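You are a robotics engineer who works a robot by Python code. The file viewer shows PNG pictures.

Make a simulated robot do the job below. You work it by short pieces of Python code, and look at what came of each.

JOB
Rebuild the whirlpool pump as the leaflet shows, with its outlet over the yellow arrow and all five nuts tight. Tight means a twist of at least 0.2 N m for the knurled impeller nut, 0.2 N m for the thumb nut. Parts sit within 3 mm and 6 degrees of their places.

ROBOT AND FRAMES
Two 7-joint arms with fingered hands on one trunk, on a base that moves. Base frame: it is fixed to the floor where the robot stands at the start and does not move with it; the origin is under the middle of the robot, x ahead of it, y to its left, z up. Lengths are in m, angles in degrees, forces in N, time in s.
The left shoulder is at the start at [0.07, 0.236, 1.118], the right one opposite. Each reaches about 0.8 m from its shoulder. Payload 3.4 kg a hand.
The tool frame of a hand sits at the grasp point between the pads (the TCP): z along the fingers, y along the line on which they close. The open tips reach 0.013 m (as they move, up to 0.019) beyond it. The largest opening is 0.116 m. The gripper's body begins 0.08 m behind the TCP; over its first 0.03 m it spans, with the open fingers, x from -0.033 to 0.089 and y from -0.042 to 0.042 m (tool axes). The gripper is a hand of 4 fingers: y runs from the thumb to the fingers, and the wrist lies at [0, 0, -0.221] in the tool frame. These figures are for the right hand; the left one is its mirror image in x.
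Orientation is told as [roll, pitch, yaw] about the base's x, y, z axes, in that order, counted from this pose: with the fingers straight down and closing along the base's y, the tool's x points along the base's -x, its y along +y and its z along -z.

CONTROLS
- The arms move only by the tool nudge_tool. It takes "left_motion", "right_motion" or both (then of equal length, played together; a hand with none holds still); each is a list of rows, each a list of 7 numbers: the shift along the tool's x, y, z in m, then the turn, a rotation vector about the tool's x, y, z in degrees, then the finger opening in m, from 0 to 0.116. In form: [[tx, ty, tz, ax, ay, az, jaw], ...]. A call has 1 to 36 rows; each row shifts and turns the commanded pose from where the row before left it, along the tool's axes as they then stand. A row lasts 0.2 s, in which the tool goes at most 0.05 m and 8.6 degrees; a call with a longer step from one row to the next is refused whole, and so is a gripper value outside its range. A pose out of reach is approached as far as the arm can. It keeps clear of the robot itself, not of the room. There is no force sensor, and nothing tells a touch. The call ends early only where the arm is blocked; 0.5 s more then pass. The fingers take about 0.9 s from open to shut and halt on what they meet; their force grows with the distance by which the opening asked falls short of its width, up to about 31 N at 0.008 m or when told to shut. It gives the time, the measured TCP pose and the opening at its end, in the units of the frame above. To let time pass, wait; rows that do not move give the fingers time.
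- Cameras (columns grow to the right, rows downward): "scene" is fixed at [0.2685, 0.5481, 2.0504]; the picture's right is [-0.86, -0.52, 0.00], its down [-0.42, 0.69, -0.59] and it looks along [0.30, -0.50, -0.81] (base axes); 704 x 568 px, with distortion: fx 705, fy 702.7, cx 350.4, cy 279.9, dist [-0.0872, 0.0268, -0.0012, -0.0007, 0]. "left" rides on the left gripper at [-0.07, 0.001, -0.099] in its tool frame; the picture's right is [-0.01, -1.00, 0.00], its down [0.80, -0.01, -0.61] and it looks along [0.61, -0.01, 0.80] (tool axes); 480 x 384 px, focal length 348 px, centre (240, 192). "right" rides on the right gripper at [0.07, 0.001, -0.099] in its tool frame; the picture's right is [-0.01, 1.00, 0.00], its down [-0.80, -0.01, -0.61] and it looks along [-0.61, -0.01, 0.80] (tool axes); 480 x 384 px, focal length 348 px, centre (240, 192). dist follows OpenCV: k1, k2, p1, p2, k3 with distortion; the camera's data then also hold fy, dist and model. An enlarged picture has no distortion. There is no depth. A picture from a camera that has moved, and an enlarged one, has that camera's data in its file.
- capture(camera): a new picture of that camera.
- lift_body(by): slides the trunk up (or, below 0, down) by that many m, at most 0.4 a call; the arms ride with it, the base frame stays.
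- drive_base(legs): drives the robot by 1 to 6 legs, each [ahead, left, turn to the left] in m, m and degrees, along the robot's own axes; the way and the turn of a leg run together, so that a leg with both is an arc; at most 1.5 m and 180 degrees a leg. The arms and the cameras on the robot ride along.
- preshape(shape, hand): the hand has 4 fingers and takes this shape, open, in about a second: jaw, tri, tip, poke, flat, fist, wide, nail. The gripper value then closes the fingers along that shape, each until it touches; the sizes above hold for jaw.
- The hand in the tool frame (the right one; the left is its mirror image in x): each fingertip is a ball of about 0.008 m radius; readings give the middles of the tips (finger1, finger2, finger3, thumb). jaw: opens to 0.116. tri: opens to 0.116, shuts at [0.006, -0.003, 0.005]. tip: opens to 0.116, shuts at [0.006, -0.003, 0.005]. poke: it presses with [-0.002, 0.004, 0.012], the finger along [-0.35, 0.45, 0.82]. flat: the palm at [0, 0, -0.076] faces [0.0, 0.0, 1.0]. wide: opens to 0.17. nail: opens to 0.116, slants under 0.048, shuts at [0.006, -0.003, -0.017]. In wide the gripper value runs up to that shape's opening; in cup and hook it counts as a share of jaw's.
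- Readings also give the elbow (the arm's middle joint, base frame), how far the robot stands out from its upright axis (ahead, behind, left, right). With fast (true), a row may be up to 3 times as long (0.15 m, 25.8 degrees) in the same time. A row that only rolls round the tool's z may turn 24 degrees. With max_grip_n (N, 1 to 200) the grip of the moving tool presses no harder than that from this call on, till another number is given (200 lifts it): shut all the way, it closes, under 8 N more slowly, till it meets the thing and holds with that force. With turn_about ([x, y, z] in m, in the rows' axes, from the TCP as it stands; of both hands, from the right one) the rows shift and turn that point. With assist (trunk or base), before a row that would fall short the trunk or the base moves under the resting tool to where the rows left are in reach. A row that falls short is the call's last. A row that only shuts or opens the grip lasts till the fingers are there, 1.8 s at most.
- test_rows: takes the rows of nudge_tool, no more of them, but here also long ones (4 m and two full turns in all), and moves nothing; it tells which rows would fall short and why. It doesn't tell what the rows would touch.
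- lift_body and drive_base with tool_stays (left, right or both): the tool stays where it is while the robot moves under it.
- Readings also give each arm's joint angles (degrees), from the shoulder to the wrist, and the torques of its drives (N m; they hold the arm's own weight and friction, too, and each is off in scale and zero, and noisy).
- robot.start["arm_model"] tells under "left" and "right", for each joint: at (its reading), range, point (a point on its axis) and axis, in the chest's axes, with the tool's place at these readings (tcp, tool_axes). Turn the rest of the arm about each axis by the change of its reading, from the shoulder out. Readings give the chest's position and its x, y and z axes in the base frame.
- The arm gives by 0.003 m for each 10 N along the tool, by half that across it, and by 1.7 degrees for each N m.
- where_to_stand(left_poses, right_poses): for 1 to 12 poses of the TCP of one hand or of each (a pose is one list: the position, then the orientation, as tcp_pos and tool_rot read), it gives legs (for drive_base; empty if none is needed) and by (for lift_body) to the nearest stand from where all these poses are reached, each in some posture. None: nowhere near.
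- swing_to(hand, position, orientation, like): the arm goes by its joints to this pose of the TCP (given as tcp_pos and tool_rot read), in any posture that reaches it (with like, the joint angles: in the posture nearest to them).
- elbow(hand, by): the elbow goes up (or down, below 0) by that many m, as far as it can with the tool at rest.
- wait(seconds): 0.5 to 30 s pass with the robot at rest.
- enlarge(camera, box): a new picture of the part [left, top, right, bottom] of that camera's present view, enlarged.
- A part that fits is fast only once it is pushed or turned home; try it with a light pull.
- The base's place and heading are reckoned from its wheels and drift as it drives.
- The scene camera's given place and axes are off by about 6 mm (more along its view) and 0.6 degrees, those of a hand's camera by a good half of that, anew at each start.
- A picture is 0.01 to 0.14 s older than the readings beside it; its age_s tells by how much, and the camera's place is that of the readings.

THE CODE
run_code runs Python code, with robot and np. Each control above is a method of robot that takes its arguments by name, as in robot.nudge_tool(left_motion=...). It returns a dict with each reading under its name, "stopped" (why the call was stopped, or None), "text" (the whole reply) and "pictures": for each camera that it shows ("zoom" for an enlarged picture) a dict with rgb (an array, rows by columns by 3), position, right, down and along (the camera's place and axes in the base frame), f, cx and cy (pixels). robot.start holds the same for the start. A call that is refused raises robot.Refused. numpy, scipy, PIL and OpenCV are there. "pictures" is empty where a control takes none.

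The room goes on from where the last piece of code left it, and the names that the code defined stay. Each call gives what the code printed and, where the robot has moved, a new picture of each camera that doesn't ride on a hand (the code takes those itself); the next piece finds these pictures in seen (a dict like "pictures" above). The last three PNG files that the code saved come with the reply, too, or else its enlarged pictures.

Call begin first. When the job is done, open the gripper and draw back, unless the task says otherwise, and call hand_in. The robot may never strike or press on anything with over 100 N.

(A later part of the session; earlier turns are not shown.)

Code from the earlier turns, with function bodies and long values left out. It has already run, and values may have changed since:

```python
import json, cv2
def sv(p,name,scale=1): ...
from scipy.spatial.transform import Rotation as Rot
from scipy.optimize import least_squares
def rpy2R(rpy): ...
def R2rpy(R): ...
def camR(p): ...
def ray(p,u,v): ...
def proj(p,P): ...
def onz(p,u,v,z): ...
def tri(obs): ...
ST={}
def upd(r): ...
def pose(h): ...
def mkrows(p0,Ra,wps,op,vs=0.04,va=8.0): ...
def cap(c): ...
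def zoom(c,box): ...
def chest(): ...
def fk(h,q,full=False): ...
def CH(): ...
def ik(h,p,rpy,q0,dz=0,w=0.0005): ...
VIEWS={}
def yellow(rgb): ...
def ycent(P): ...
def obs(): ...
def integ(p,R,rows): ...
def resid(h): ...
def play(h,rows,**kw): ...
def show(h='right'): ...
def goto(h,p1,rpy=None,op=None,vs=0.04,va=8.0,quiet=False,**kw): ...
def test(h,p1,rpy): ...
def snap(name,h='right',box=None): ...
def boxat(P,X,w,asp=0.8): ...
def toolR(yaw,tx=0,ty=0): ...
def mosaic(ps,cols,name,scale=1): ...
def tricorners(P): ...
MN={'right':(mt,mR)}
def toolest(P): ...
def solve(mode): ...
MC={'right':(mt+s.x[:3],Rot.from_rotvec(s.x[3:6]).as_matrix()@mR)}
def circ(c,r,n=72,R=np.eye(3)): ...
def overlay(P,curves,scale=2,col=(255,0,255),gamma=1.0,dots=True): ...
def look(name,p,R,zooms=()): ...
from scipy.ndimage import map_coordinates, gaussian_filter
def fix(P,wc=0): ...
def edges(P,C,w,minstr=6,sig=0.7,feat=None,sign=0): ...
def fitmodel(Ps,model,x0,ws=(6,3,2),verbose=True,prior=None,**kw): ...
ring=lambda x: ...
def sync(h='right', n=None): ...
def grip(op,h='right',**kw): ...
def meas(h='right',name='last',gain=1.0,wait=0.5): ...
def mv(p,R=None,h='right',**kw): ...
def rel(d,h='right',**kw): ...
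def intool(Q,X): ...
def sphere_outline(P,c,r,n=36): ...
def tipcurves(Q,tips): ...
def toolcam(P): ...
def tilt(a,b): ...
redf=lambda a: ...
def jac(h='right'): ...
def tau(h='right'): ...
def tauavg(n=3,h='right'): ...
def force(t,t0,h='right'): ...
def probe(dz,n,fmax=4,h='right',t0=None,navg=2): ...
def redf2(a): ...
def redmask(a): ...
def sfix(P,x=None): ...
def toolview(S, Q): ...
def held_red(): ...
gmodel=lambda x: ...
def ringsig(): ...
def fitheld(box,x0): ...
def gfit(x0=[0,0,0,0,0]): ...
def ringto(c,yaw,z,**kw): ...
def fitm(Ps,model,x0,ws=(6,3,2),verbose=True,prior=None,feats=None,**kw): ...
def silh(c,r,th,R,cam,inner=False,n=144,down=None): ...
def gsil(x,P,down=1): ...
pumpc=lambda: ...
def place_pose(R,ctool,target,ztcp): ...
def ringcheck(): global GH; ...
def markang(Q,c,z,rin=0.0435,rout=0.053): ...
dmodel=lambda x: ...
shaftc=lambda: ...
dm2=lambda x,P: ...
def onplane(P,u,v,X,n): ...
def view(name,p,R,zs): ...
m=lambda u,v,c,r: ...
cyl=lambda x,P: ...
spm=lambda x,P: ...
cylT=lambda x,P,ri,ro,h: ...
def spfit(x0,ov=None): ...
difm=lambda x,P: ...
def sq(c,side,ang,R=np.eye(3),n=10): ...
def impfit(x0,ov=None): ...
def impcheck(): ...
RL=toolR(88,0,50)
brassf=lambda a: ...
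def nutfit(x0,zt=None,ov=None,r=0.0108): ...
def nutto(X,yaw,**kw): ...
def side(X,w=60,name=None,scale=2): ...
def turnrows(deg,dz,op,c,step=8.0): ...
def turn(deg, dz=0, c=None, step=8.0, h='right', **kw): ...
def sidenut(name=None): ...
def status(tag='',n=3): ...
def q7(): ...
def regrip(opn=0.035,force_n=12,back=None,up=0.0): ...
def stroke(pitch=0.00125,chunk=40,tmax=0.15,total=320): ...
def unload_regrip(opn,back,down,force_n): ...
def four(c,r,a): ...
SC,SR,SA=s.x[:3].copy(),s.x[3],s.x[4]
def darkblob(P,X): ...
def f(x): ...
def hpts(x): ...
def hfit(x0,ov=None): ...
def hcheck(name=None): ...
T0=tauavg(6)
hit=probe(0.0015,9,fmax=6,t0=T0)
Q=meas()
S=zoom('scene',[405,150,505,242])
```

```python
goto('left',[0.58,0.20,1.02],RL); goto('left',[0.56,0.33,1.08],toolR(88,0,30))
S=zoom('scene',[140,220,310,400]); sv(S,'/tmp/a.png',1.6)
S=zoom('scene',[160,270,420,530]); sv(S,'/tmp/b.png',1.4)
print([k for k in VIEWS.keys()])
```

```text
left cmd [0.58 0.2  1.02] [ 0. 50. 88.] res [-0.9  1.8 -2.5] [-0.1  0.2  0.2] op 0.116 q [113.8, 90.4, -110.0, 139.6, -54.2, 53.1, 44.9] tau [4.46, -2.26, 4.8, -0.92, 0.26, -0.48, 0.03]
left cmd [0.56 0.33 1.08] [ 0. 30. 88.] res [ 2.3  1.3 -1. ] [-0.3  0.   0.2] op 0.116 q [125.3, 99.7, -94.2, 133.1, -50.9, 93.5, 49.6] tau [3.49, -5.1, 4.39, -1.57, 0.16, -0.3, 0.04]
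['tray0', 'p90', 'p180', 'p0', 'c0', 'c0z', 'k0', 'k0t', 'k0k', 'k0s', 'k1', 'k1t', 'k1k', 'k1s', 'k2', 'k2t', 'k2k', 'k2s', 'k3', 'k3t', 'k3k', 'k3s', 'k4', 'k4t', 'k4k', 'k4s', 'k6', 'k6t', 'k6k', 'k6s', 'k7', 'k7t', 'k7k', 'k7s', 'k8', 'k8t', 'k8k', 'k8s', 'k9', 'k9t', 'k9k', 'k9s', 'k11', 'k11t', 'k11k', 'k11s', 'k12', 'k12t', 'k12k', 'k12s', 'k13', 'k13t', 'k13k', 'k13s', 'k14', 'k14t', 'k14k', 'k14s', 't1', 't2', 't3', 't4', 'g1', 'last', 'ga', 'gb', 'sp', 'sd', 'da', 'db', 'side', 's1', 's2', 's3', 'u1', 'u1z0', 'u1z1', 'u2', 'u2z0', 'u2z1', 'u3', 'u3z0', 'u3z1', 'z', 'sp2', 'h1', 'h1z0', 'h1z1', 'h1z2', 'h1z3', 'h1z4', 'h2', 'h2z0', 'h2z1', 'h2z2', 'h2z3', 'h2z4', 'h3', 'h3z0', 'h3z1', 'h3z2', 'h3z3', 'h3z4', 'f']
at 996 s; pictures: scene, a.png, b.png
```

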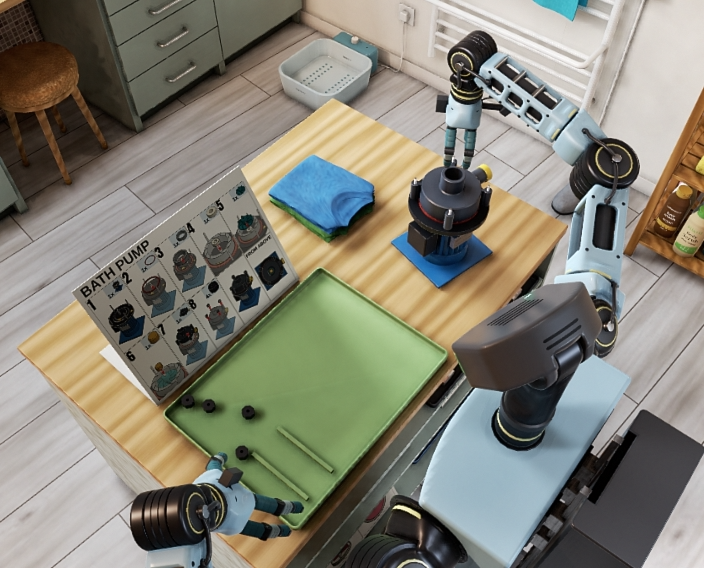

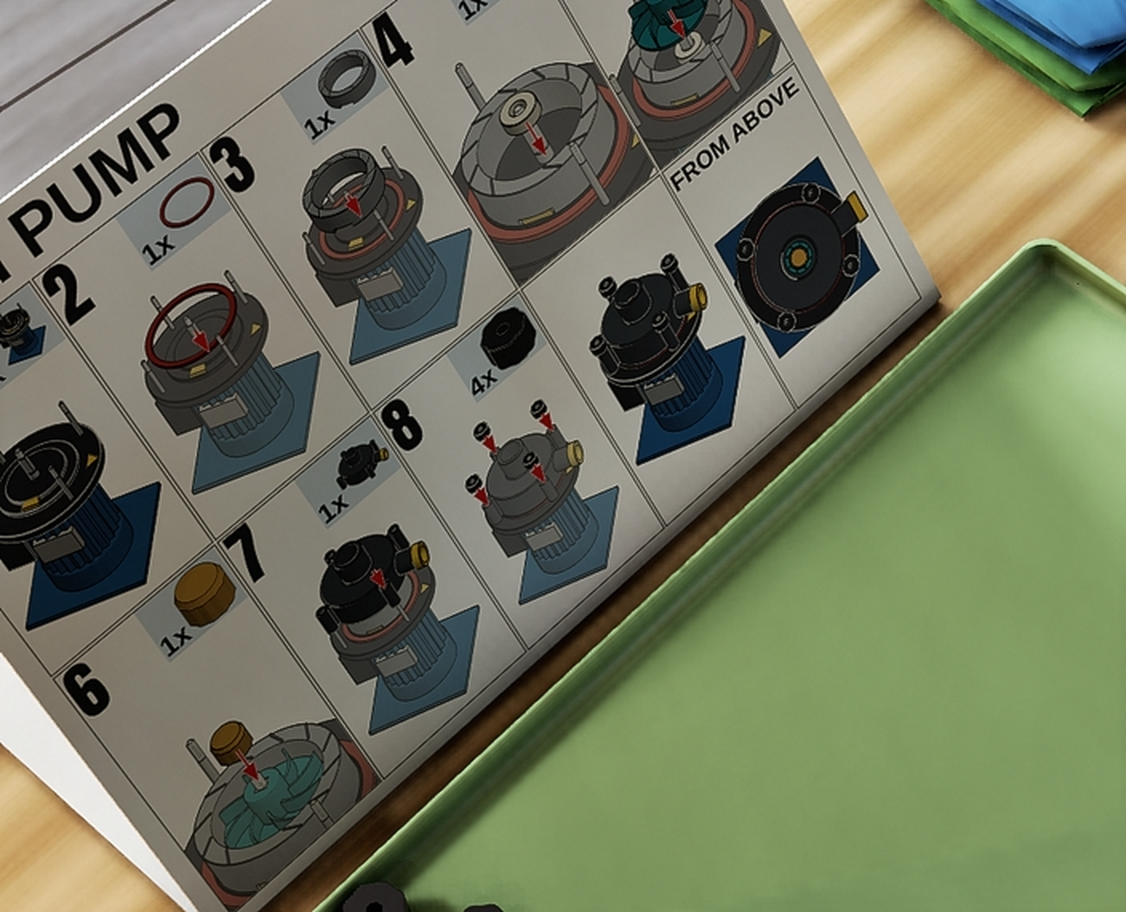

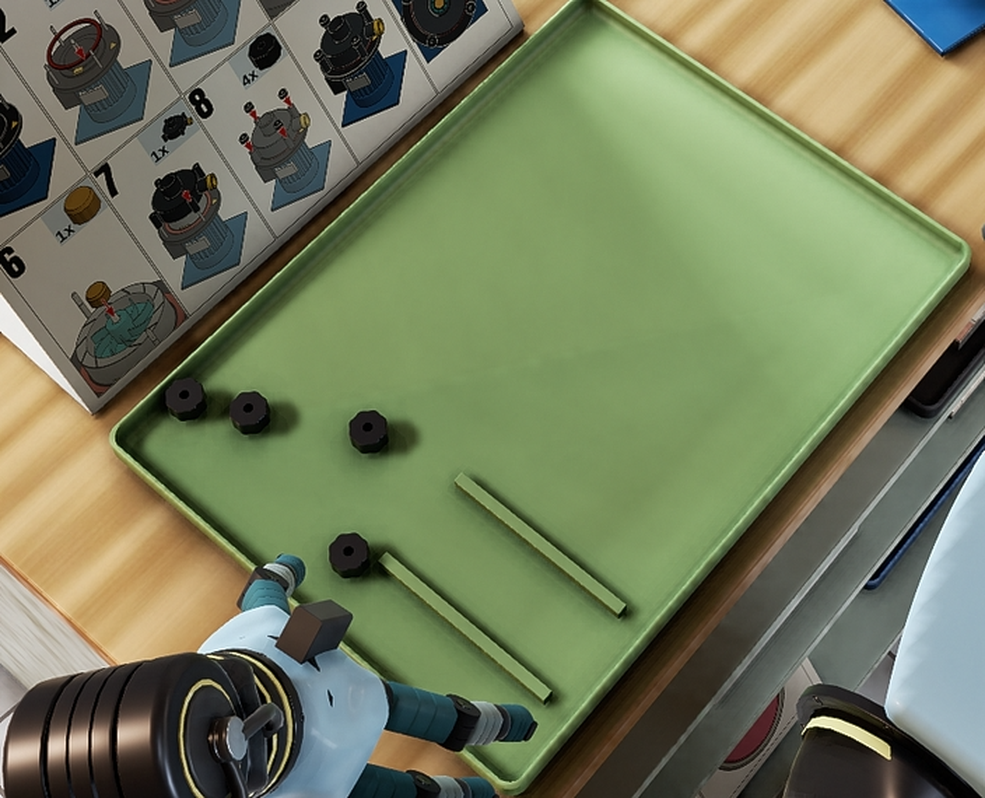

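```python
S0=sfix(cap('scene')); 
NUT0=[(0.872,0.18),(0.83,0.165),(0.752,0.135),(0.717,0.206)]
Zs=[]
for n,(u,v) in enumerate([(187,401),(208,405),(248,411),(242,452)]):
    Z=sfix(zoom('scene',[u-20,v-16,u+20,v+16])); Zs.append(Z)
def gam(P,g=0.5): return (255*(P['rgb']/255.)**g).astype(np.uint8)
mosaic([gam(Z) for Z in Zs],2,'/tmp/a.png',1)
for Z in Zs: print(Z['rgb'].shape, Z['f'], onz(Z,352,282,0.782))
print(ST['text'])
```

```text
(570, 704, 3) 10609.9 [0.8742 0.1768 0.782 ]
(570, 704, 3) 10609.9 [0.8328 0.1619 0.782 ]
(570, 704, 3) 10609.9 [0.7568 0.131  0.782 ]
(570, 704, 3) 10609.9 [0.7163 0.2071 0.782 ]
time_s: 996.5
left_tcp_pos: [0.5623, 0.3313, 1.079]
left_tool_rot: [0.0, 30.3, 88.2]
left_opening: 0.116
left_shape: jaw
left_fingertips: [[-0.0191, 0.0658, 0.0048], [0.0188, 0.0657, 0.0048], [0.0187, -0.0659, 0.0057], [-0.0188, -0.0656, 0.0051]]
left_joint angles: [125.3, 99.7, -94.2, 133.1, -50.9, 93.5, 49.6]
left_joint torques: [3.49, -5.1, 4.39, -1.57, 0.16, -0.3, 0.04]
left_elbow: [0.3568, 0.6174, 1.1312]
right_tcp_pos: [0.6207, -0.4504, 1.0797]
right_tool_rot: [0.0, 0.2, 23.2]
right_opening: 0.06
right_shape: jaw
right_fingertips: [[0.0189, 0.0385, 0.0039], [-0.0187, 0.0395, 0.0044], [-0.0192, -0.0364, 0.0039], [0.0185, -0.0387, 0.004]]
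right_joint angles: [133.7, 67.0, -121.5, 69.9, -78.4, 104.3, 58.5]
right_joint torques: [10.19, -6.3, 5.03, -0.81, -0.12, 0.04, 0.02]
right_elbow: [0.3312, -0.3789, 1.2224]
left joints allow a turn about the tool's z of: [220.0, -120.0]
trunk travel left (down, up): [-0.651, 0.289]
robot x, y, heading: [0.2272, 0.1214, -8.2]
stands out: [0.527, 0.263, 0.574, 0.581]
chest position: [0.2306, 0.1191, 1.1412]
chest axes: [[0.9901, -0.1406, -0.0019], [0.1406, 0.9901, 0.0003], [0.0018, -0.0006, 1.0]]
at 996 s; pictures: a.png
```

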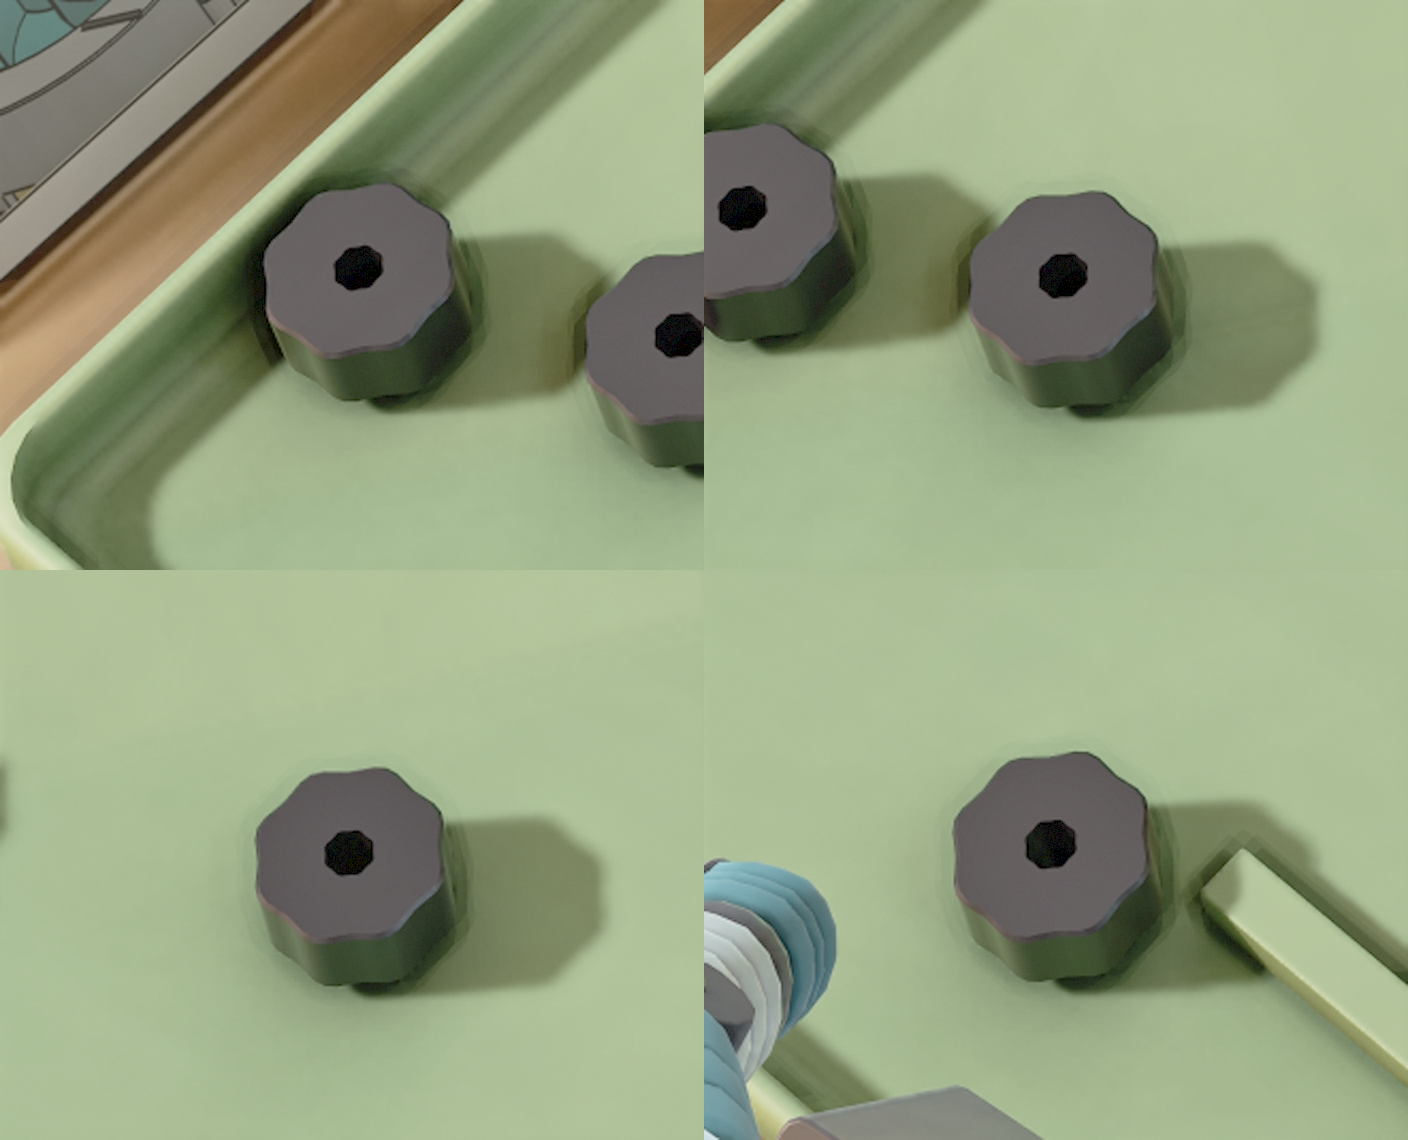

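```python
print(MN,MC)
NUT={}
for k,(Z,uv) in enumerate(zip(Zs,[(358,267),(359,275),(349,282),(347,274)])):
    NUT[k+1]=onz(Z,*uv,0.784); print(k+1,NUT[k+1])
for p,yaw in [([0.74,0.17,0.90],0),([0.74,0.17,0.90],90),([0.74,0.17,0.90],170),([0.855,0.18,0.785],-8),([0.855,0.18,0.785],172),([0.855,0.18,0.86],-8)]:
    print(p,yaw,test('left',p,toolR(yaw,0,0)))
```

```text
{'right': (array([ 0.0701,  0.0008, -0.0986]), array([[-0.0096,  1.    , -0.0002],
       [-0.7951, -0.0077, -0.6065],
       [-0.6065, -0.0056,  0.7951]]))} {'right': (array([ 0.0728,  0.0041, -0.1035]), array([[-0.0156,  0.9999, -0.0054],
       [-0.7968, -0.0157, -0.604 ],
       [-0.604 , -0.0051,  0.7969]]))}
1 [0.874  0.1753 0.784 ]
2 [0.8317 0.1612 0.784 ]
3 [0.7564 0.1318 0.784 ]
4 [0.7167 0.2071 0.784 ]
[0.74, 0.17, 0.9] 0 every row is in reach
[0.74, 0.17, 0.9] 90 every row is in reach
[0.74, 0.17, 0.9] 170 every row is in reach
[0.855, 0.18, 0.785] -8 every row is in reach
[0.855, 0.18, 0.785] 172 every row is in reach
[0.855, 0.18, 0.86] -8 every row is in reach
at 996 s; pictures: scene
```

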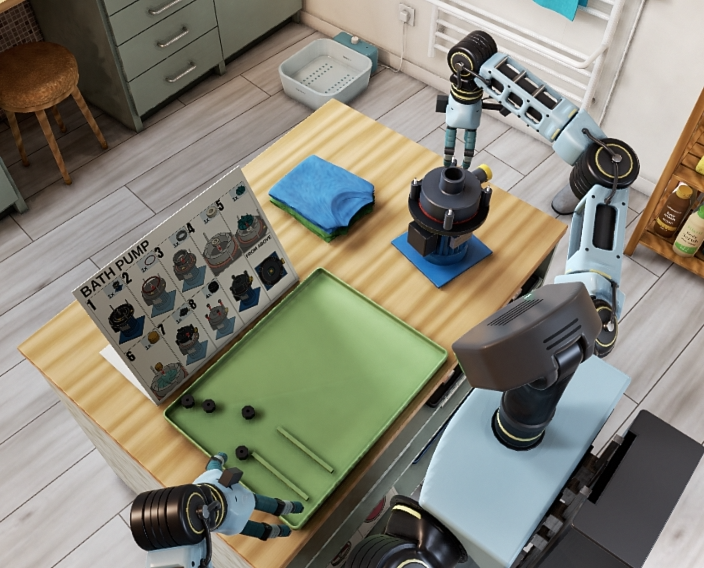

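```python
LV=[]
def lview(p,R,ks):
    t=test('left',p,R)
    if 'every' not in t: print('skip',t[:200]); return
    goto('left',p,R,quiet=True); upd(robot.wait(seconds=0.5)); P=snap('l','left'); d={'P':P}
    for k in ks:
        u,v=proj(P,NUT[k])[0]
        if 30<u<450 and 25<v<360: d[k]=snap('lz','left',box=boxat(P,NUT[k],110))
    LV.append(d); print(resid('left'),[k for k in d])
goto('left',[0.66,0.25,0.98],toolR(110,0,0))
for yaw,ct in [(172,(0.05,0,0.08)),(130,(0.03,0,0.06)),(85,(0.06,0,0.08)),(40,(0.03,0,0.06)),(0,(0.05,0,0.08))]:
    R=toolR(yaw); p=NUT[3]-R@np.array(ct); lview(p,R,[1,2,3,4])
mosaic([gam(d['P'],0.7) for d in LV]+[gam(LV[0][3])],3,'/tmp/a.png',1)
```

```text
left cmd [0.66 0.25 0.98] [  0.  -0. 110.] res [-1.6  1.1  0.1] [0.1 0.3 0. ] op 0.116 q [114.1, 55.1, -106.3, 118.8, -76.2, 86.9, 89.4] tau [8.53, -1.38, 5.26, -1.7, -0.19, -0.09, 0.07]
(array([ 2.0055, -0.3935,  0.1   ]), array([ 0.099 , -0.0139, -0.    ])) ['P', 1, 2, 3, 4]
(array([ 1.3757,  0.3838, -0.    ]), array([-0.0641,  0.0767, -0.2   ])) ['P', 1, 2, 3]
(array([ 0.7627,  0.9935, -0.9   ]), array([ 0.2988, -0.0269, -0.3   ])) ['P', 1, 2, 3, 4]
(array([ 1.3107,  0.7815, -1.4   ]), array([ 0.1534,  0.1283, -0.2   ])) ['P', 3, 4]
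(array([ 0.9921, -0.0348, -0.4   ]), array([ 0.1   , -0.0001, -0.1   ])) ['P', 2, 3, 4]
at 1011 s; pictures: scene, a.png
```

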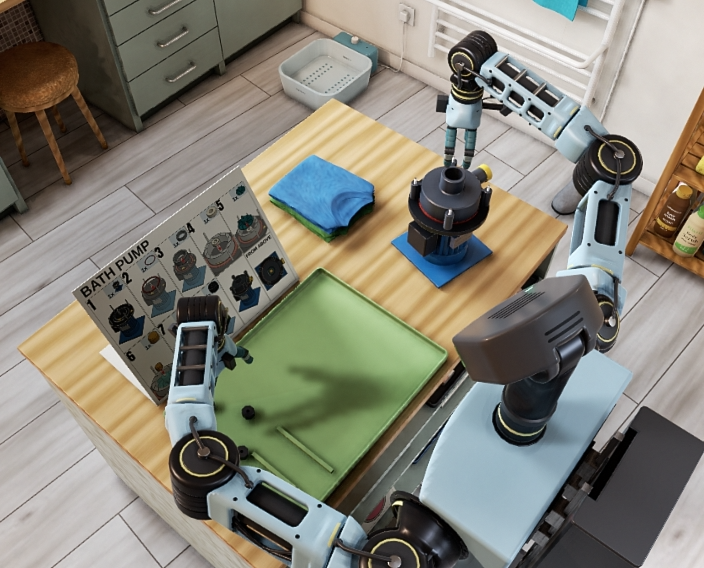

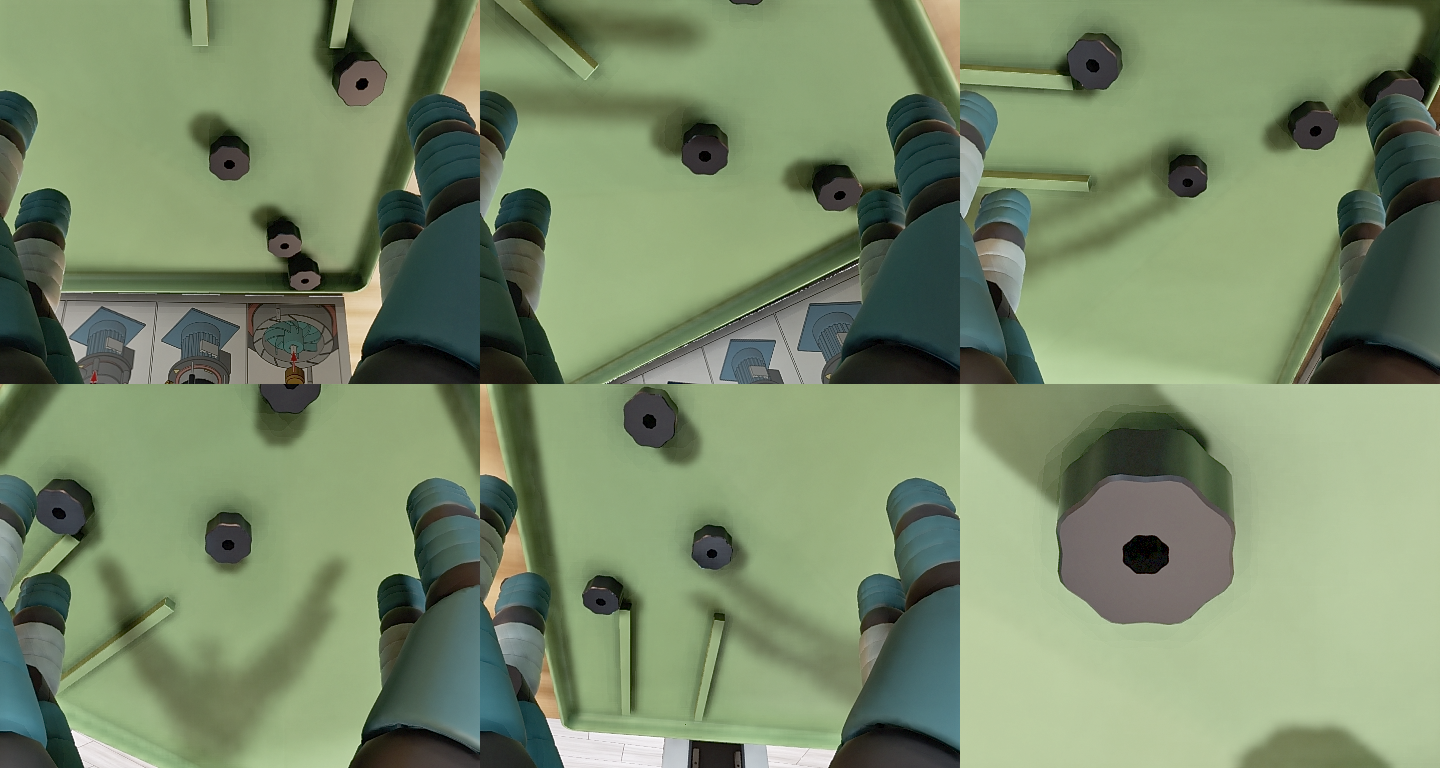

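```python
def holeblob(P,X,tol=0.009,r=0.0033):
    g=gaussian_filter(P['rgb'].astype(float).mean(-1),1.5); u,v=proj(P,X)[0]; H,W=g.shape
    s=P['f']/((X-P['position'])@camR(P)[2]); best=None
    yy,xx=np.mgrid[:H,:W]
    gi=gaussian_filter(g,s*r*0.45); go=cv2.morphologyEx(gi.astype(np.float32),cv2.MORPH_CLOSE,cv2.getStructuringElement(cv2.MORPH_ELLIPSE,(int(s*r*3.2)|1,int(s*r*3.2)|1)))
    sc=(go-gi)/(go+8)*(np.hypot(xx-u,yy-v)<tol*s); j,i=np.unravel_index(np.argmax(sc),sc.shape)
    d=np.hypot(xx-i,yy-j); lo=np.median(g[d<0.5*r*s]); hi=np.median(g[(d>1.5*r*s)&(d<2.1*r*s)])
    m=((g<(lo+hi)/2)&(d<1.6*r*s)).astype(np.uint8); n,l,st,cen=cv2.connectedComponentsWithStats(m); k=l[j,i]
    if k==0: return None
    a=st[k,4]/(np.pi*(r*s)**2)
    if not 0.35<a<1.5: return None
    return cen[k]+0.5,a,st[k,2]/s
ts=[];Rs=[]
for d in LV:
    P=d['P']; ts.append(P['tR'].T@(P['position']-P['tp'])); Rs.append(camR(P)@P['tR'])
print(np.array(ts))
MN['left']=(np.array([-0.0701,0.0008,-0.0986]),Rot.from_matrix(Rs).mean().as_matrix()); print(MN['left'])
MC['left']=MN['left']
OB=[];ims=[]
for i,d in enumerate(LV):
    for k in (1,2,3,4):
        if k in d:
            b=holeblob(d[k],NUT[k]); print(i,k,b)
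            im=gam(d[k],0.6).copy()
            if b: OB.append((i,k,b[0])); cv2.drawMarker(im,tuple(int(x) for x in b[0]),(255,0,255))
            ims.append(im)
mosaic(ims,4,'/tmp/a.png',0.7)
```

```text
[[-0.071   0.0018 -0.0991]
 [-0.0707  0.0016 -0.0984]
 [-0.068   0.001  -0.0993]
 [-0.0678  0.0002 -0.099 ]
 [-0.0692  0.0008 -0.0996]]
(array([-0.0701,  0.0008, -0.0986]), array([[-0.0087, -1.    ,  0.0004],
       [ 0.7956, -0.0072, -0.6057],
       [ 0.6057, -0.005 ,  0.7957]]))
0 1 (array([203.474 , 180.0691]), np.float64(0.618137510294992), np.float64(0.006490257264891599))
0 2 (array([198.6125, 178.1551]), np.float64(0.6791636244120205), np.float64(0.006609466886427902))
0 3 (array([185.8629, 170.621 ]), np.float64(0.8485188756449977), np.float64(0.006497495167301641))
0 4 (array([192.2462, 157.2088]), np.float64(0.9849158248472734), np.float64(0.006933967061513344))
1 1 None
1 2 (array([192.8954, 172.0603]), np.float64(0.7842212725686766), np.float64(0.006931433413288402))
1 3 (array([178.4825, 168.319 ]), np.float64(0.855401015025994), np.float64(0.006511195298961544))
2 1 (array([417.0288, 161.5932]), np.float64(0.6147066295693069), np.float64(0.0051980068381699725))
2 2 (array([193.5153, 188.1219]), np.float64(0.8810840499877166), np.float64(0.006797537296904462))
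2 3 (array([190.1454, 191.3915]), np.float64(0.7973572933925073), np.float64(0.006518628024121674))
2 4 (array([171.0168, 182.0645]), np.float64(1.011545596725451), np.float64(0.006746201854820873))
3 3 (array([193.1378, 190.0332]), np.float64(0.8412303058918896), np.float64(0.00659418969858391))
3 4 (array([177.4535, 189.743 ]), np.float64(0.8981239640582814), np.float64(0.0071275000557895415))
4 2 (array([188.9733, 163.5669]), np.float64(1.080906934197611), np.float64(0.006708650904365735))
4 3 (array([203.8028, 181.7519]), np.float64(0.832258822013191), np.float64(0.006662404744095823))
4 4 None
at 1011 s; pictures: a.png
```

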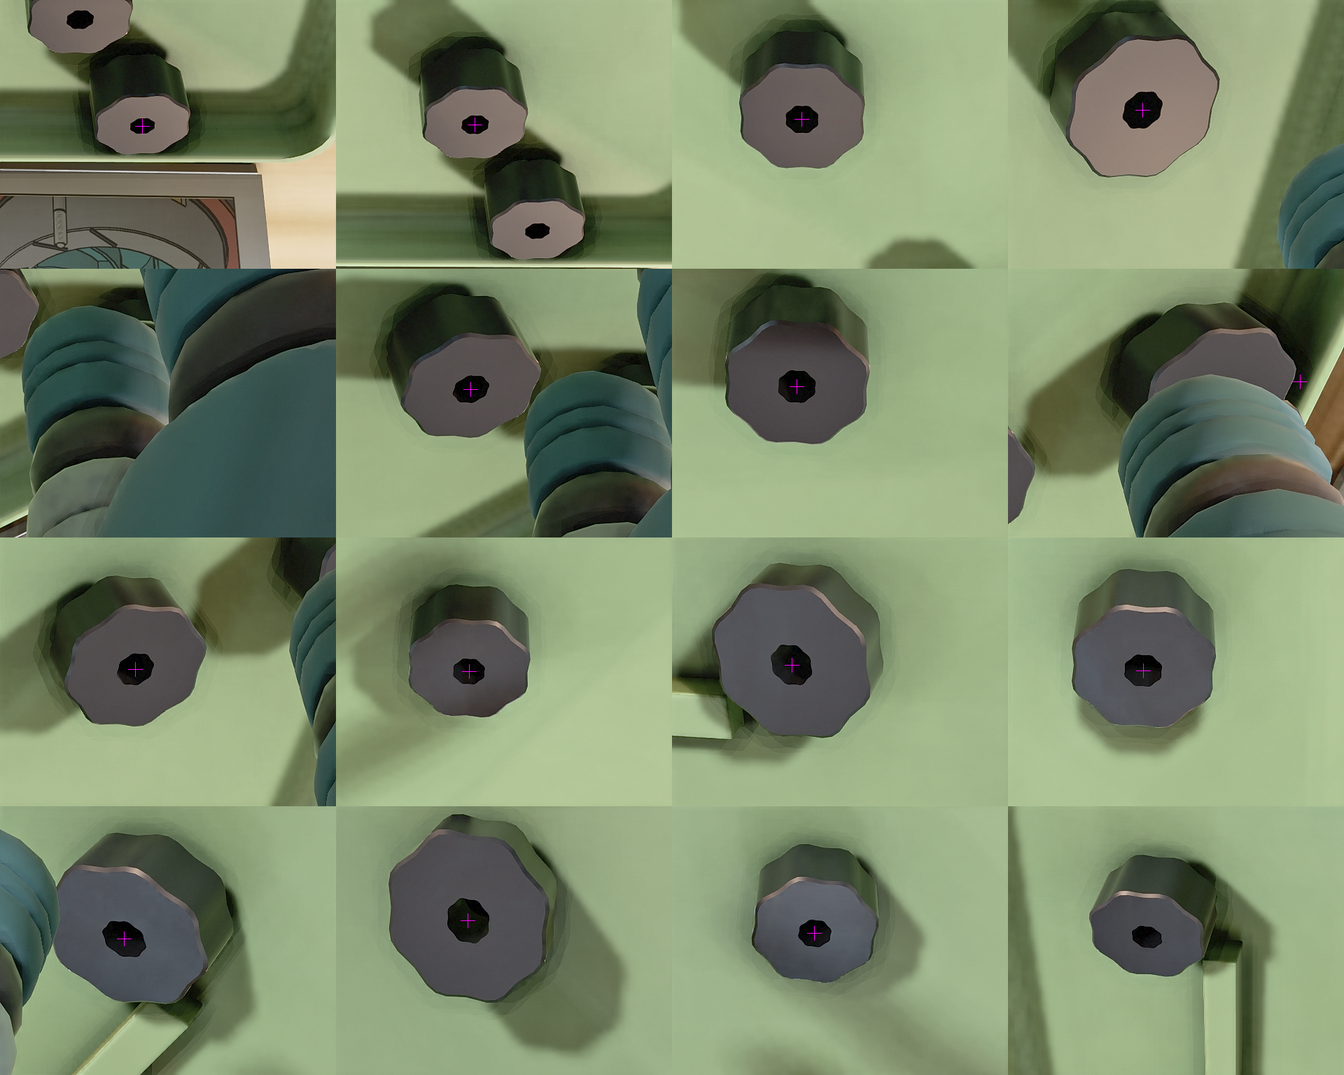

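```python
OB=[o for o in OB if (o[0],o[1])!=(2,1)]
SO=[(k+1,Zs[k],holeblob(Zs[k],NUT[k+1],0.005)[0]) for k in range(4)]
def lpose(d):
    P=d['P']; p1,R1,R=toolest(P); return (p1+P['tp'])/2,R
LP=[lpose(d) for d in LV]
def unpack(x):
    t=MN['left'][0]+x[:3]; Rm=MN['left'][1]@Rot.from_rotvec(x[3:6]).as_matrix().T
    N={k+1:np.array([x[6+2*k],x[7+2*k],x[14]]) for k in range(4)}; return t,Rm,N
def f(x):
    t,Rm,N=unpack(x); o=[]
    for i,k,uv in OB:
        p,R=LP[i]; p=p+x[15+6*i:18+6*i]; R=Rot.from_rotvec(x[18+6*i:21+6*i]).as_matrix()@R
        Z=dict(LV[i][k]); Z['position']=p+R@t; Z['right'],Z['down'],Z['along']=Rm@R.T
        o.append((proj(Z,N[k])[0]-uv)/1.0)
    for k,Z,uv in SO: o.append((proj(Z,N[k]+x[45:48])[0]-uv)/1.0)
    for i in range(5): o.append(x[15+6*i:18+6*i]/0.0005); o.append(x[18+6*i:21+6*i]/0.0015)
    o.append(x[:3]/0.004); o.append(x[3:6]/0.006); o.append(x[45:48]/0.002)
    return np.concatenate(o)
x0=np.zeros(48); x0[6:14]=np.array([NUT[k][:2] for k in (1,2,3,4)]).ravel(); x0[14]=0.784
s=least_squares(f,x0,x_scale=1e-3); x=s.x; t,Rm,N=unpack(x)
cov=np.linalg.inv(s.jac.T@s.jac); sd=np.sqrt(np.diag(cov))
print('mount',(x[:3]*1e3).round(1),np.degrees(x[3:6]).round(2),'sd',(sd[:3]*1e3).round(1),'z sd',sd[14]*1e3,'scene off',(x[45:48]*1e3).round(1)); print(N); print(np.abs(s.fun).max(), s.cost)
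MC['left']=(t,Rm); NUT=N
# shape of the nut
def lobe(c,ph,r0,a,n=96):
    th=np.linspace(0,2*np.pi,n,endpoint=False); r=r0+a*np.cos(8*(th-ph)); return np.array(c)+np.stack([r*np.cos(th),r*np.sin(th),0*th],1)
def nutphase(P,X,r0=0.01235,a=0.0005):
    g=gaussian_filter(P['rgb'].astype(float),(1,1,0)); best=None
    for ph in np.radians(np.arange(0,45,1.5)):
        sc=0
        for dr in (-0.0003,0,0.0003):
            ui=proj(P,lobe(X,ph,r0+dr-0.0003,a))-0.5; uo=proj(P,lobe(X,ph,r0+dr+0.0003,a))-0.5
            df=np.stack([map_coordinates(g[...,c],[ui[:,1],ui[:,0]],order=1)-map_coordinates(g[...,c],[uo[:,1],uo[:,0]],order=1) for c in range(3)],1)
            sc=max(sc,np.linalg.norm(df,axis=1).mean())
        if best is None or sc>best[0]: best=(sc,ph)
    return best[1]
ims=[]; PH={}
for k,Z,uv in SO:
    X=onz(Z,*uv,NUT[k][2]); ph=nutphase(Z,X)
    xx=fitm([Z],lambda x,P:[lobe([x[0],x[1],X[2]],x[2]*100,x[3],x[4])],[X[0],X[1],ph/100,0.0124,0.0005],ws=(0.6,0.4),minstr=3)
    PH[k]=np.degrees(xx[2]*100)%45; ims.append(overlay(Z,[lobe([xx[0],xx[1],X[2]],xx[2]*100,xx[3],xx[4]),lobe([xx[0],xx[1],X[2]-0.014],xx[2]*100,xx[3],xx[4])],1,gamma=0.5))
print(PH); mosaic(ims,2,'/tmp/a.png')
```

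```text
mount [ 3.4 -4.9  1.4] [ 0.32  0.24 -0.08] sd [0.5 0.7 2.8] z sd 3.1549650834414242 scene off [ 0.6  1.1 -0.4]
{1: array([0.8729, 0.1744, 0.7851]), 2: array([0.8308, 0.1604, 0.7851]), 3: array([0.7555, 0.131 , 0.7851]), 4: array([0.7159, 0.2063, 0.7851])}
1.2203232800541273 3.400729874446223
fit [0.8731 0.176  0.0033 0.0124 0.0005] n 87 med 0.22
fit [0.8309 0.1618 0.0024 0.0124 0.0005] n 80 med 0.07
fit [0.7557 0.1325 0.0024 0.0124 0.0005] n 79 med 0.07
fit [0.7166 0.2075 0.0027 0.0122 0.0005] n 90 med 0.29
{1: np.float64(18.798776100974322), 2: np.float64(13.88366603744006), 3: np.float64(13.864784855508736), 4: np.float64(15.243549003646093)}
at 1011 s; pictures: a.png
```

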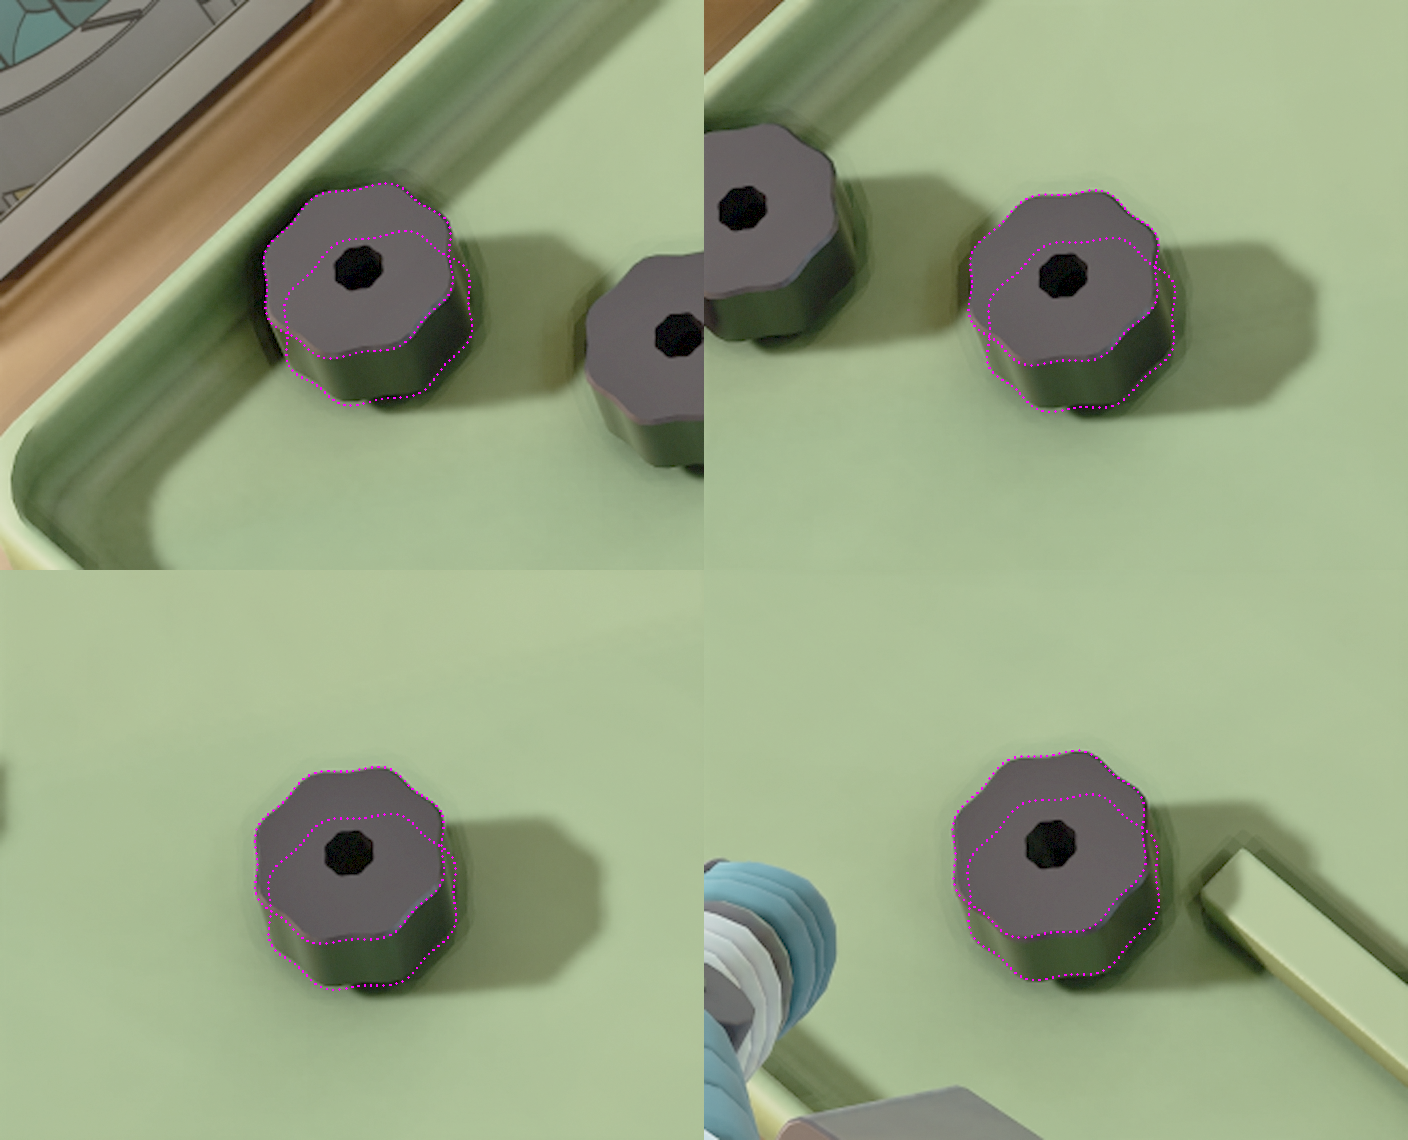

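```python
goto('left',[0.72,0.25,0.93],toolR(60,0,10))
print(test('left',[0.72,0.30,0.855],toolR(100,0,40)))
goto('left',[0.72,0.30,0.855],toolR(100,0,40))
upd(robot.wait(seconds=0.5)); P=fix(snap('l','left')); Z=fix(snap('lz','left',box=boxat(P,NUT[3]-[0,0,0.009],60)))
print(Z['position'],Z['f'])
X=NUT[3]
ov=overlay(Z,[lobe(X,np.radians(PH[3]),0.0124,0.0005),lobe(X-[0,0,0.0135],np.radians(PH[3]),0.0124,0.0005)],2,gamma=0.6)
sv({'rgb':ov[::-1,::-1]},'/tmp/a.png',1); sv({'rgb':gam(P,0.7)[::-1,::-1]},'/tmp/b.png',2)
```

```text
left cmd [0.72 0.25 0.93] [ 0. 10. 60.] res [ 1.1 -0.8 -0.8] [ 0.1 -0.3  0.1] op 0.116 q [99.6, 52.9, -102.8, 101.4, -76.5, 79.4, 24.4] tau [10.88, -0.56, 6.13, -1.33, 0.05, -0.05, 0.0]
every row is in reach
left cmd [0.72  0.3   0.855] [  0.  40. 100.] res [ 1.4  0.9 -0.3] [ 0.1  0.  -0. ] op 0.116 q [80.3, 77.4, -102.2, 105.0, -59.9, 44.8, 25.6] tau [7.27, 1.47, 5.81, 0.43, 0.11, -0.28, 0.03]
[0.7052 0.4128 0.8864] 2786.0
at 1015 s; pictures: scene, a.png, b.png
```

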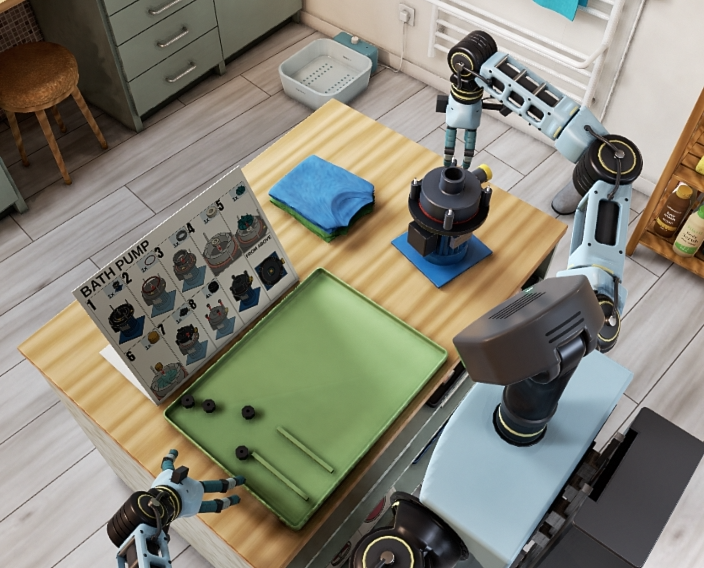

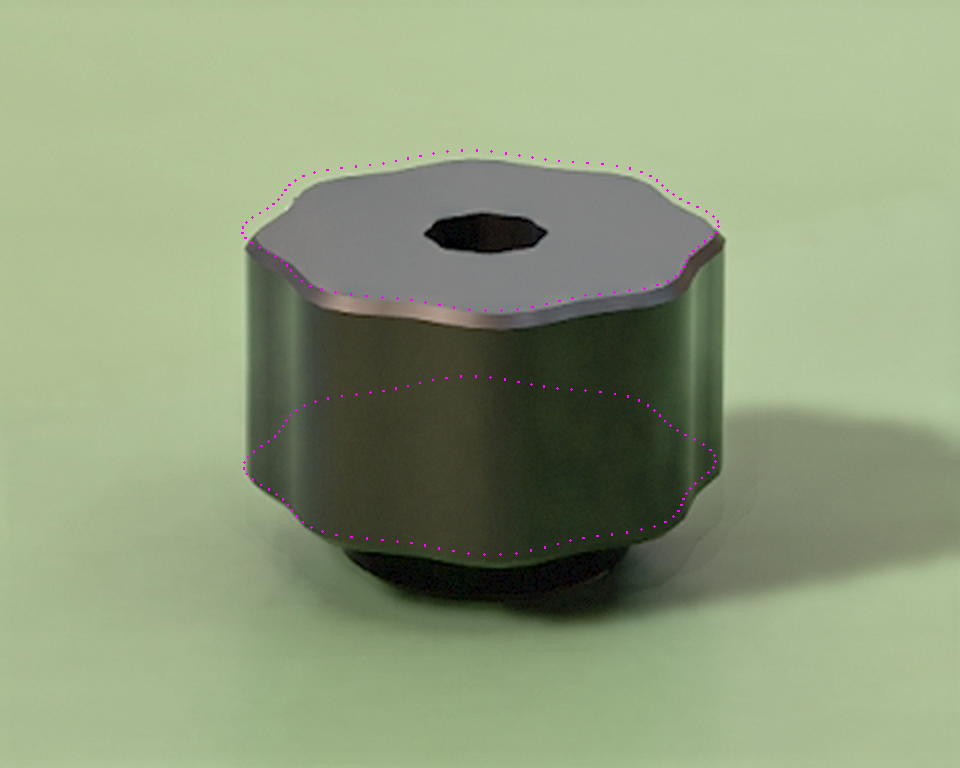

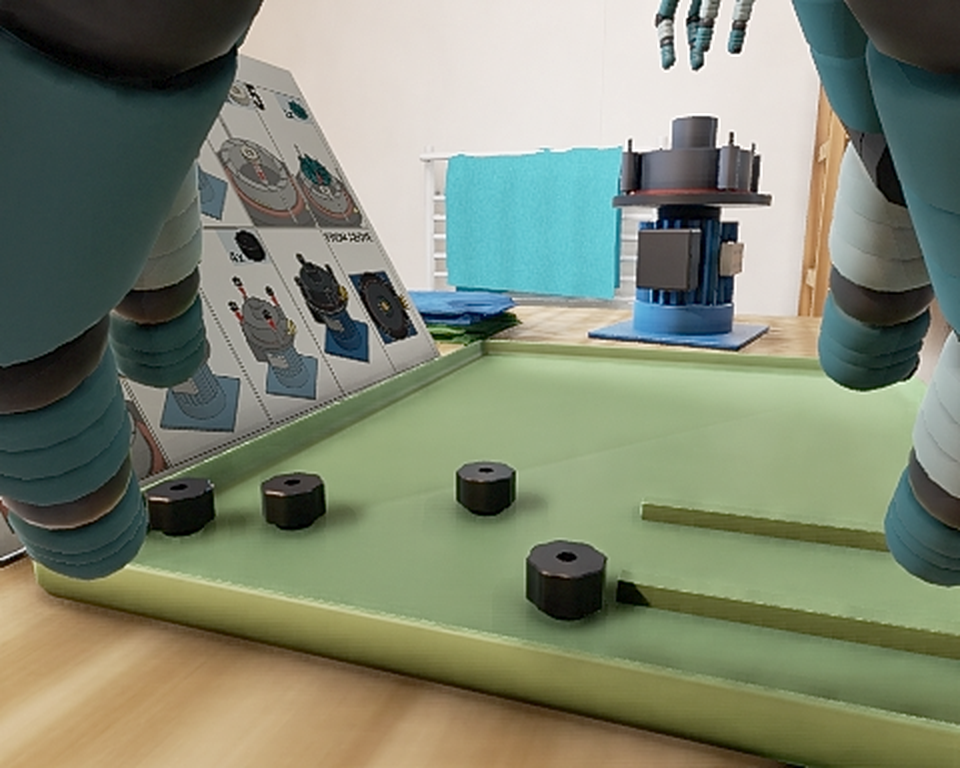

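```python
ZN=0.785
def nutlook(h,X,name=None,w=120,tol=0.006):
    Q=meas(h,gain=1.0); Z=fix(snap('nz',h,box=boxat(Q,X,w))); Z['position']=Q['position']; Z['right'],Z['down'],Z['along']=Q['right'],Q['down'],Q['along']
    b=holeblob(Z,X,tol)
    if b is None: print('no hole'); sv(Z,name or '/tmp/a.png',1); return Q,None,None
    Xn=onz(Z,*b[0],X[2]); ph=nutphase(Z,Xn); c=intool(Q,Xn)
    print('  nut',Xn.round(4),'in tool',(c*1e3).round(1),'phase %.1f'%np.degrees(ph),'area %.2f'%b[1])
    if name: sv({'rgb':overlay(Z,[lobe(Xn,ph,0.0124,0.0005)],1,gamma=0.6)},name,1)
    return Q,Xn,np.degrees(ph)
S=sfix(zoom('scene',[160,270,420,530]))
for nm,uv,z in [('rib2 end',(384,560),0.7755),('rib1 end',(459,480),0.7755),('rim left',(200,540),0.783),('rim left2',(420,715),0.783),('rim back',(160,385),0.783),('rim front',(760,520),0.783),('corner',(968,258),0.783)]:
    X=onz(S,uv[0]/1.4,uv[1]/1.4,z); print(nm,X.round(3),'u %.3f v %.3f'%(X[0]*0.9903-X[1]*0.1392,X[0]*0.1392+X[1]*0.9903))
for k in NUT: X=NUT[k]; print(k,'u %.3f v %.3f'%(X[0]*0.9903-X[1]*0.1392,X[0]*0.1392+X[1]*0.9903))
goto('left',[0.74,0.22,0.90],toolR(140,0,0),op=0.04)
R=toolR(171.4); CT=np.array([0.019,0,0])
mv(place_pose(R,CT,NUT[2],0.815),R,h='left')
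Q,Xn,ph=nutlook('left',NUT[2],'/tmp/a.png'); sv(Q,'/tmp/b.png',2)
```

```text
rib2 end [0.697 0.198 0.776] u 0.663 v 0.293
rib1 end [0.687 0.129 0.776] u 0.662 v 0.224
rim left [0.802 0.249 0.783] u 0.759 v 0.359
rim left2 [0.619 0.269 0.783] u 0.575 v 0.352
rim back [0.892 0.178 0.783] u 0.859 v 0.301
rim front [0.505 0.055 0.783] u 0.493 v 0.125
corner [ 0.477 -0.184  0.783] u 0.498 v -0.116
1 u 0.840 v 0.294
2 u 0.800 v 0.274
3 u 0.730 v 0.235
4 u 0.680 v 0.304
left cmd [0.74 0.22 0.9 ] [  0.   0. 140.] res [ 1.4  1.2 -0.4] [0.3 0.2 0.3] op 0.0399 q [98.1, 41.5, -106.3, 96.9, -85.3, 78.7, 112.4] tau [11.65, 0.01, 5.77, -0.83, -0.21, -0.1, 0.01]
left cmd [0.812  0.1632 0.815 ] [  0.    0.  171.4] res [-0.5  1.3 -0.4] [ 0.1  0.3 -0.1] op 0.04 q [86.7, 19.7, -106.7, 62.6, -84.5, 73.0, 131.9] tau [13.12, -0.21, 4.66, -0.89, -0.18, -0.07, 0.06]
  actual [0.8116 0.1635 0.8142] [ -0.18  -0.05 171.28] off [-0.4  0.3 -0.8] [ 0.19  0.03 -0.12]
  nut [0.8297 0.1594 0.7851] in tool [18.6  1.4 29.2] phase 13.5 area 0.80
at 1019 s; pictures: scene, a.png, b.png
```

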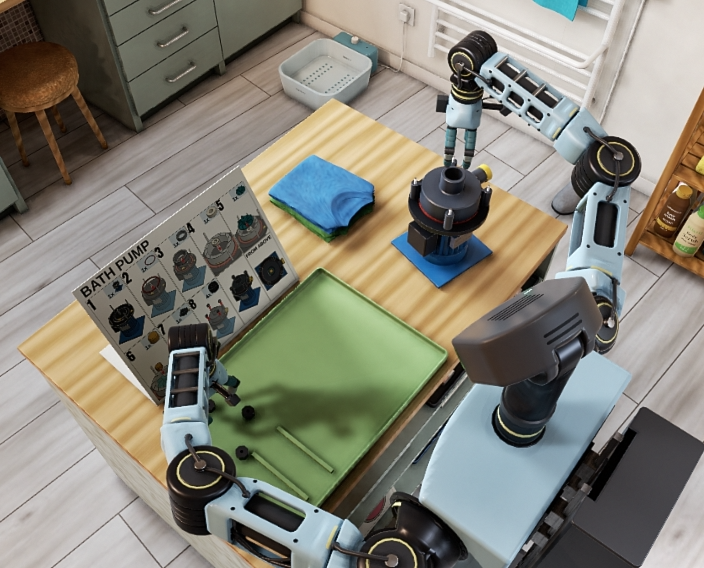

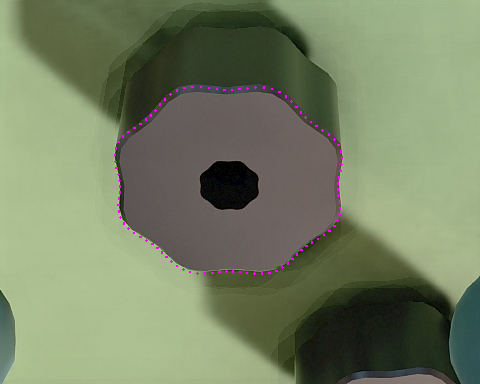

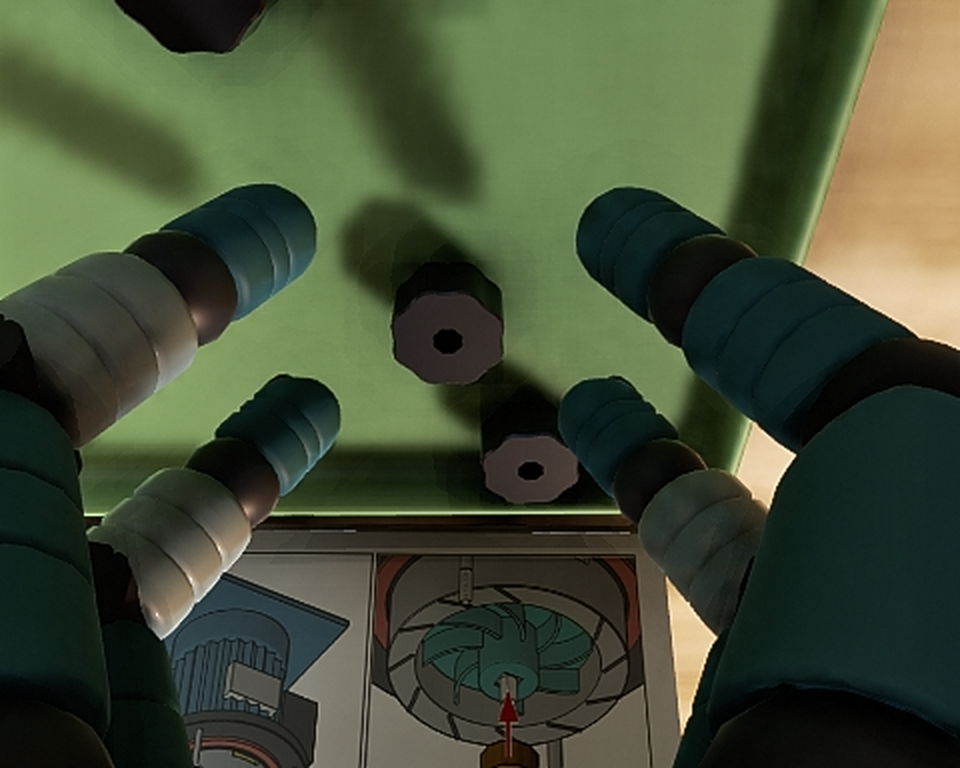

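```python
Xn=(Xn+NUT[2])/2
mv(place_pose(R,CT,Xn,0.795),R,h='left',vs=0.02,quiet=True)
mv(place_pose(R,CT,Xn,0.7835),R,h='left',vs=0.008)
Q,X2,ph=nutlook('left',NUT[2],'/tmp/a.png'); sv(Q,'/tmp/b.png',1.5)
c=intool(Q,X2)
if abs(c[0]-0.019)<0.0015 and abs(c[1])<0.003:
    grip(0.0,'left',max_grip_n=10)
    rel([0,0,0.008],'left',vs=0.008,quiet=True); rel([0,0,0.022],'left',vs=0.015)
    sv(cap('left'),'/tmp/c.png',1.5)
```

```text
left cmd [0.8118 0.1624 0.7843] [  0.2   0.1 171.5] res [-0.   2.3  0.5] [ 0.4  0.1 -0.2] op 0.04 q [83.4, 17.9, -107.4, 59.2, -85.5, 70.2, 130.8] tau [13.14, -0.56, 4.27, -0.99, -0.17, -0.09, 0.06]
  actual [0.8123 0.1641 0.7851] [ -0.2   -0.07 171.3 ] off [0.5 1.7 0.8] [ 0.4   0.07 -0.21]
  nut [0.8307 0.1607 0.7851] in tool [18.7  0.6 -0. ] phase 15.0 area 0.73
op 0.0066 tips [[-0.0193, 0.0057, 0.0036], [0.0184, 0.018, 0.0055], [0.0188, -0.017, 0.0051], [-0.0197, -0.0053, 0.0019]]
left cmd [0.8118 0.1624 0.8143] [  0.2   0.1 171.5] res [0.2 1.4 0.9] [ 0.5  0.1 -0.2] op 0.0066 q [86.5, 19.5, -106.4, 62.5, -84.9, 72.9, 132.0] tau [13.91, -0.6, 4.87, -1.3, -0.05, 0.04, 0.01]
at 1029 s; pictures: scene, a.png, b.png, c.png
```

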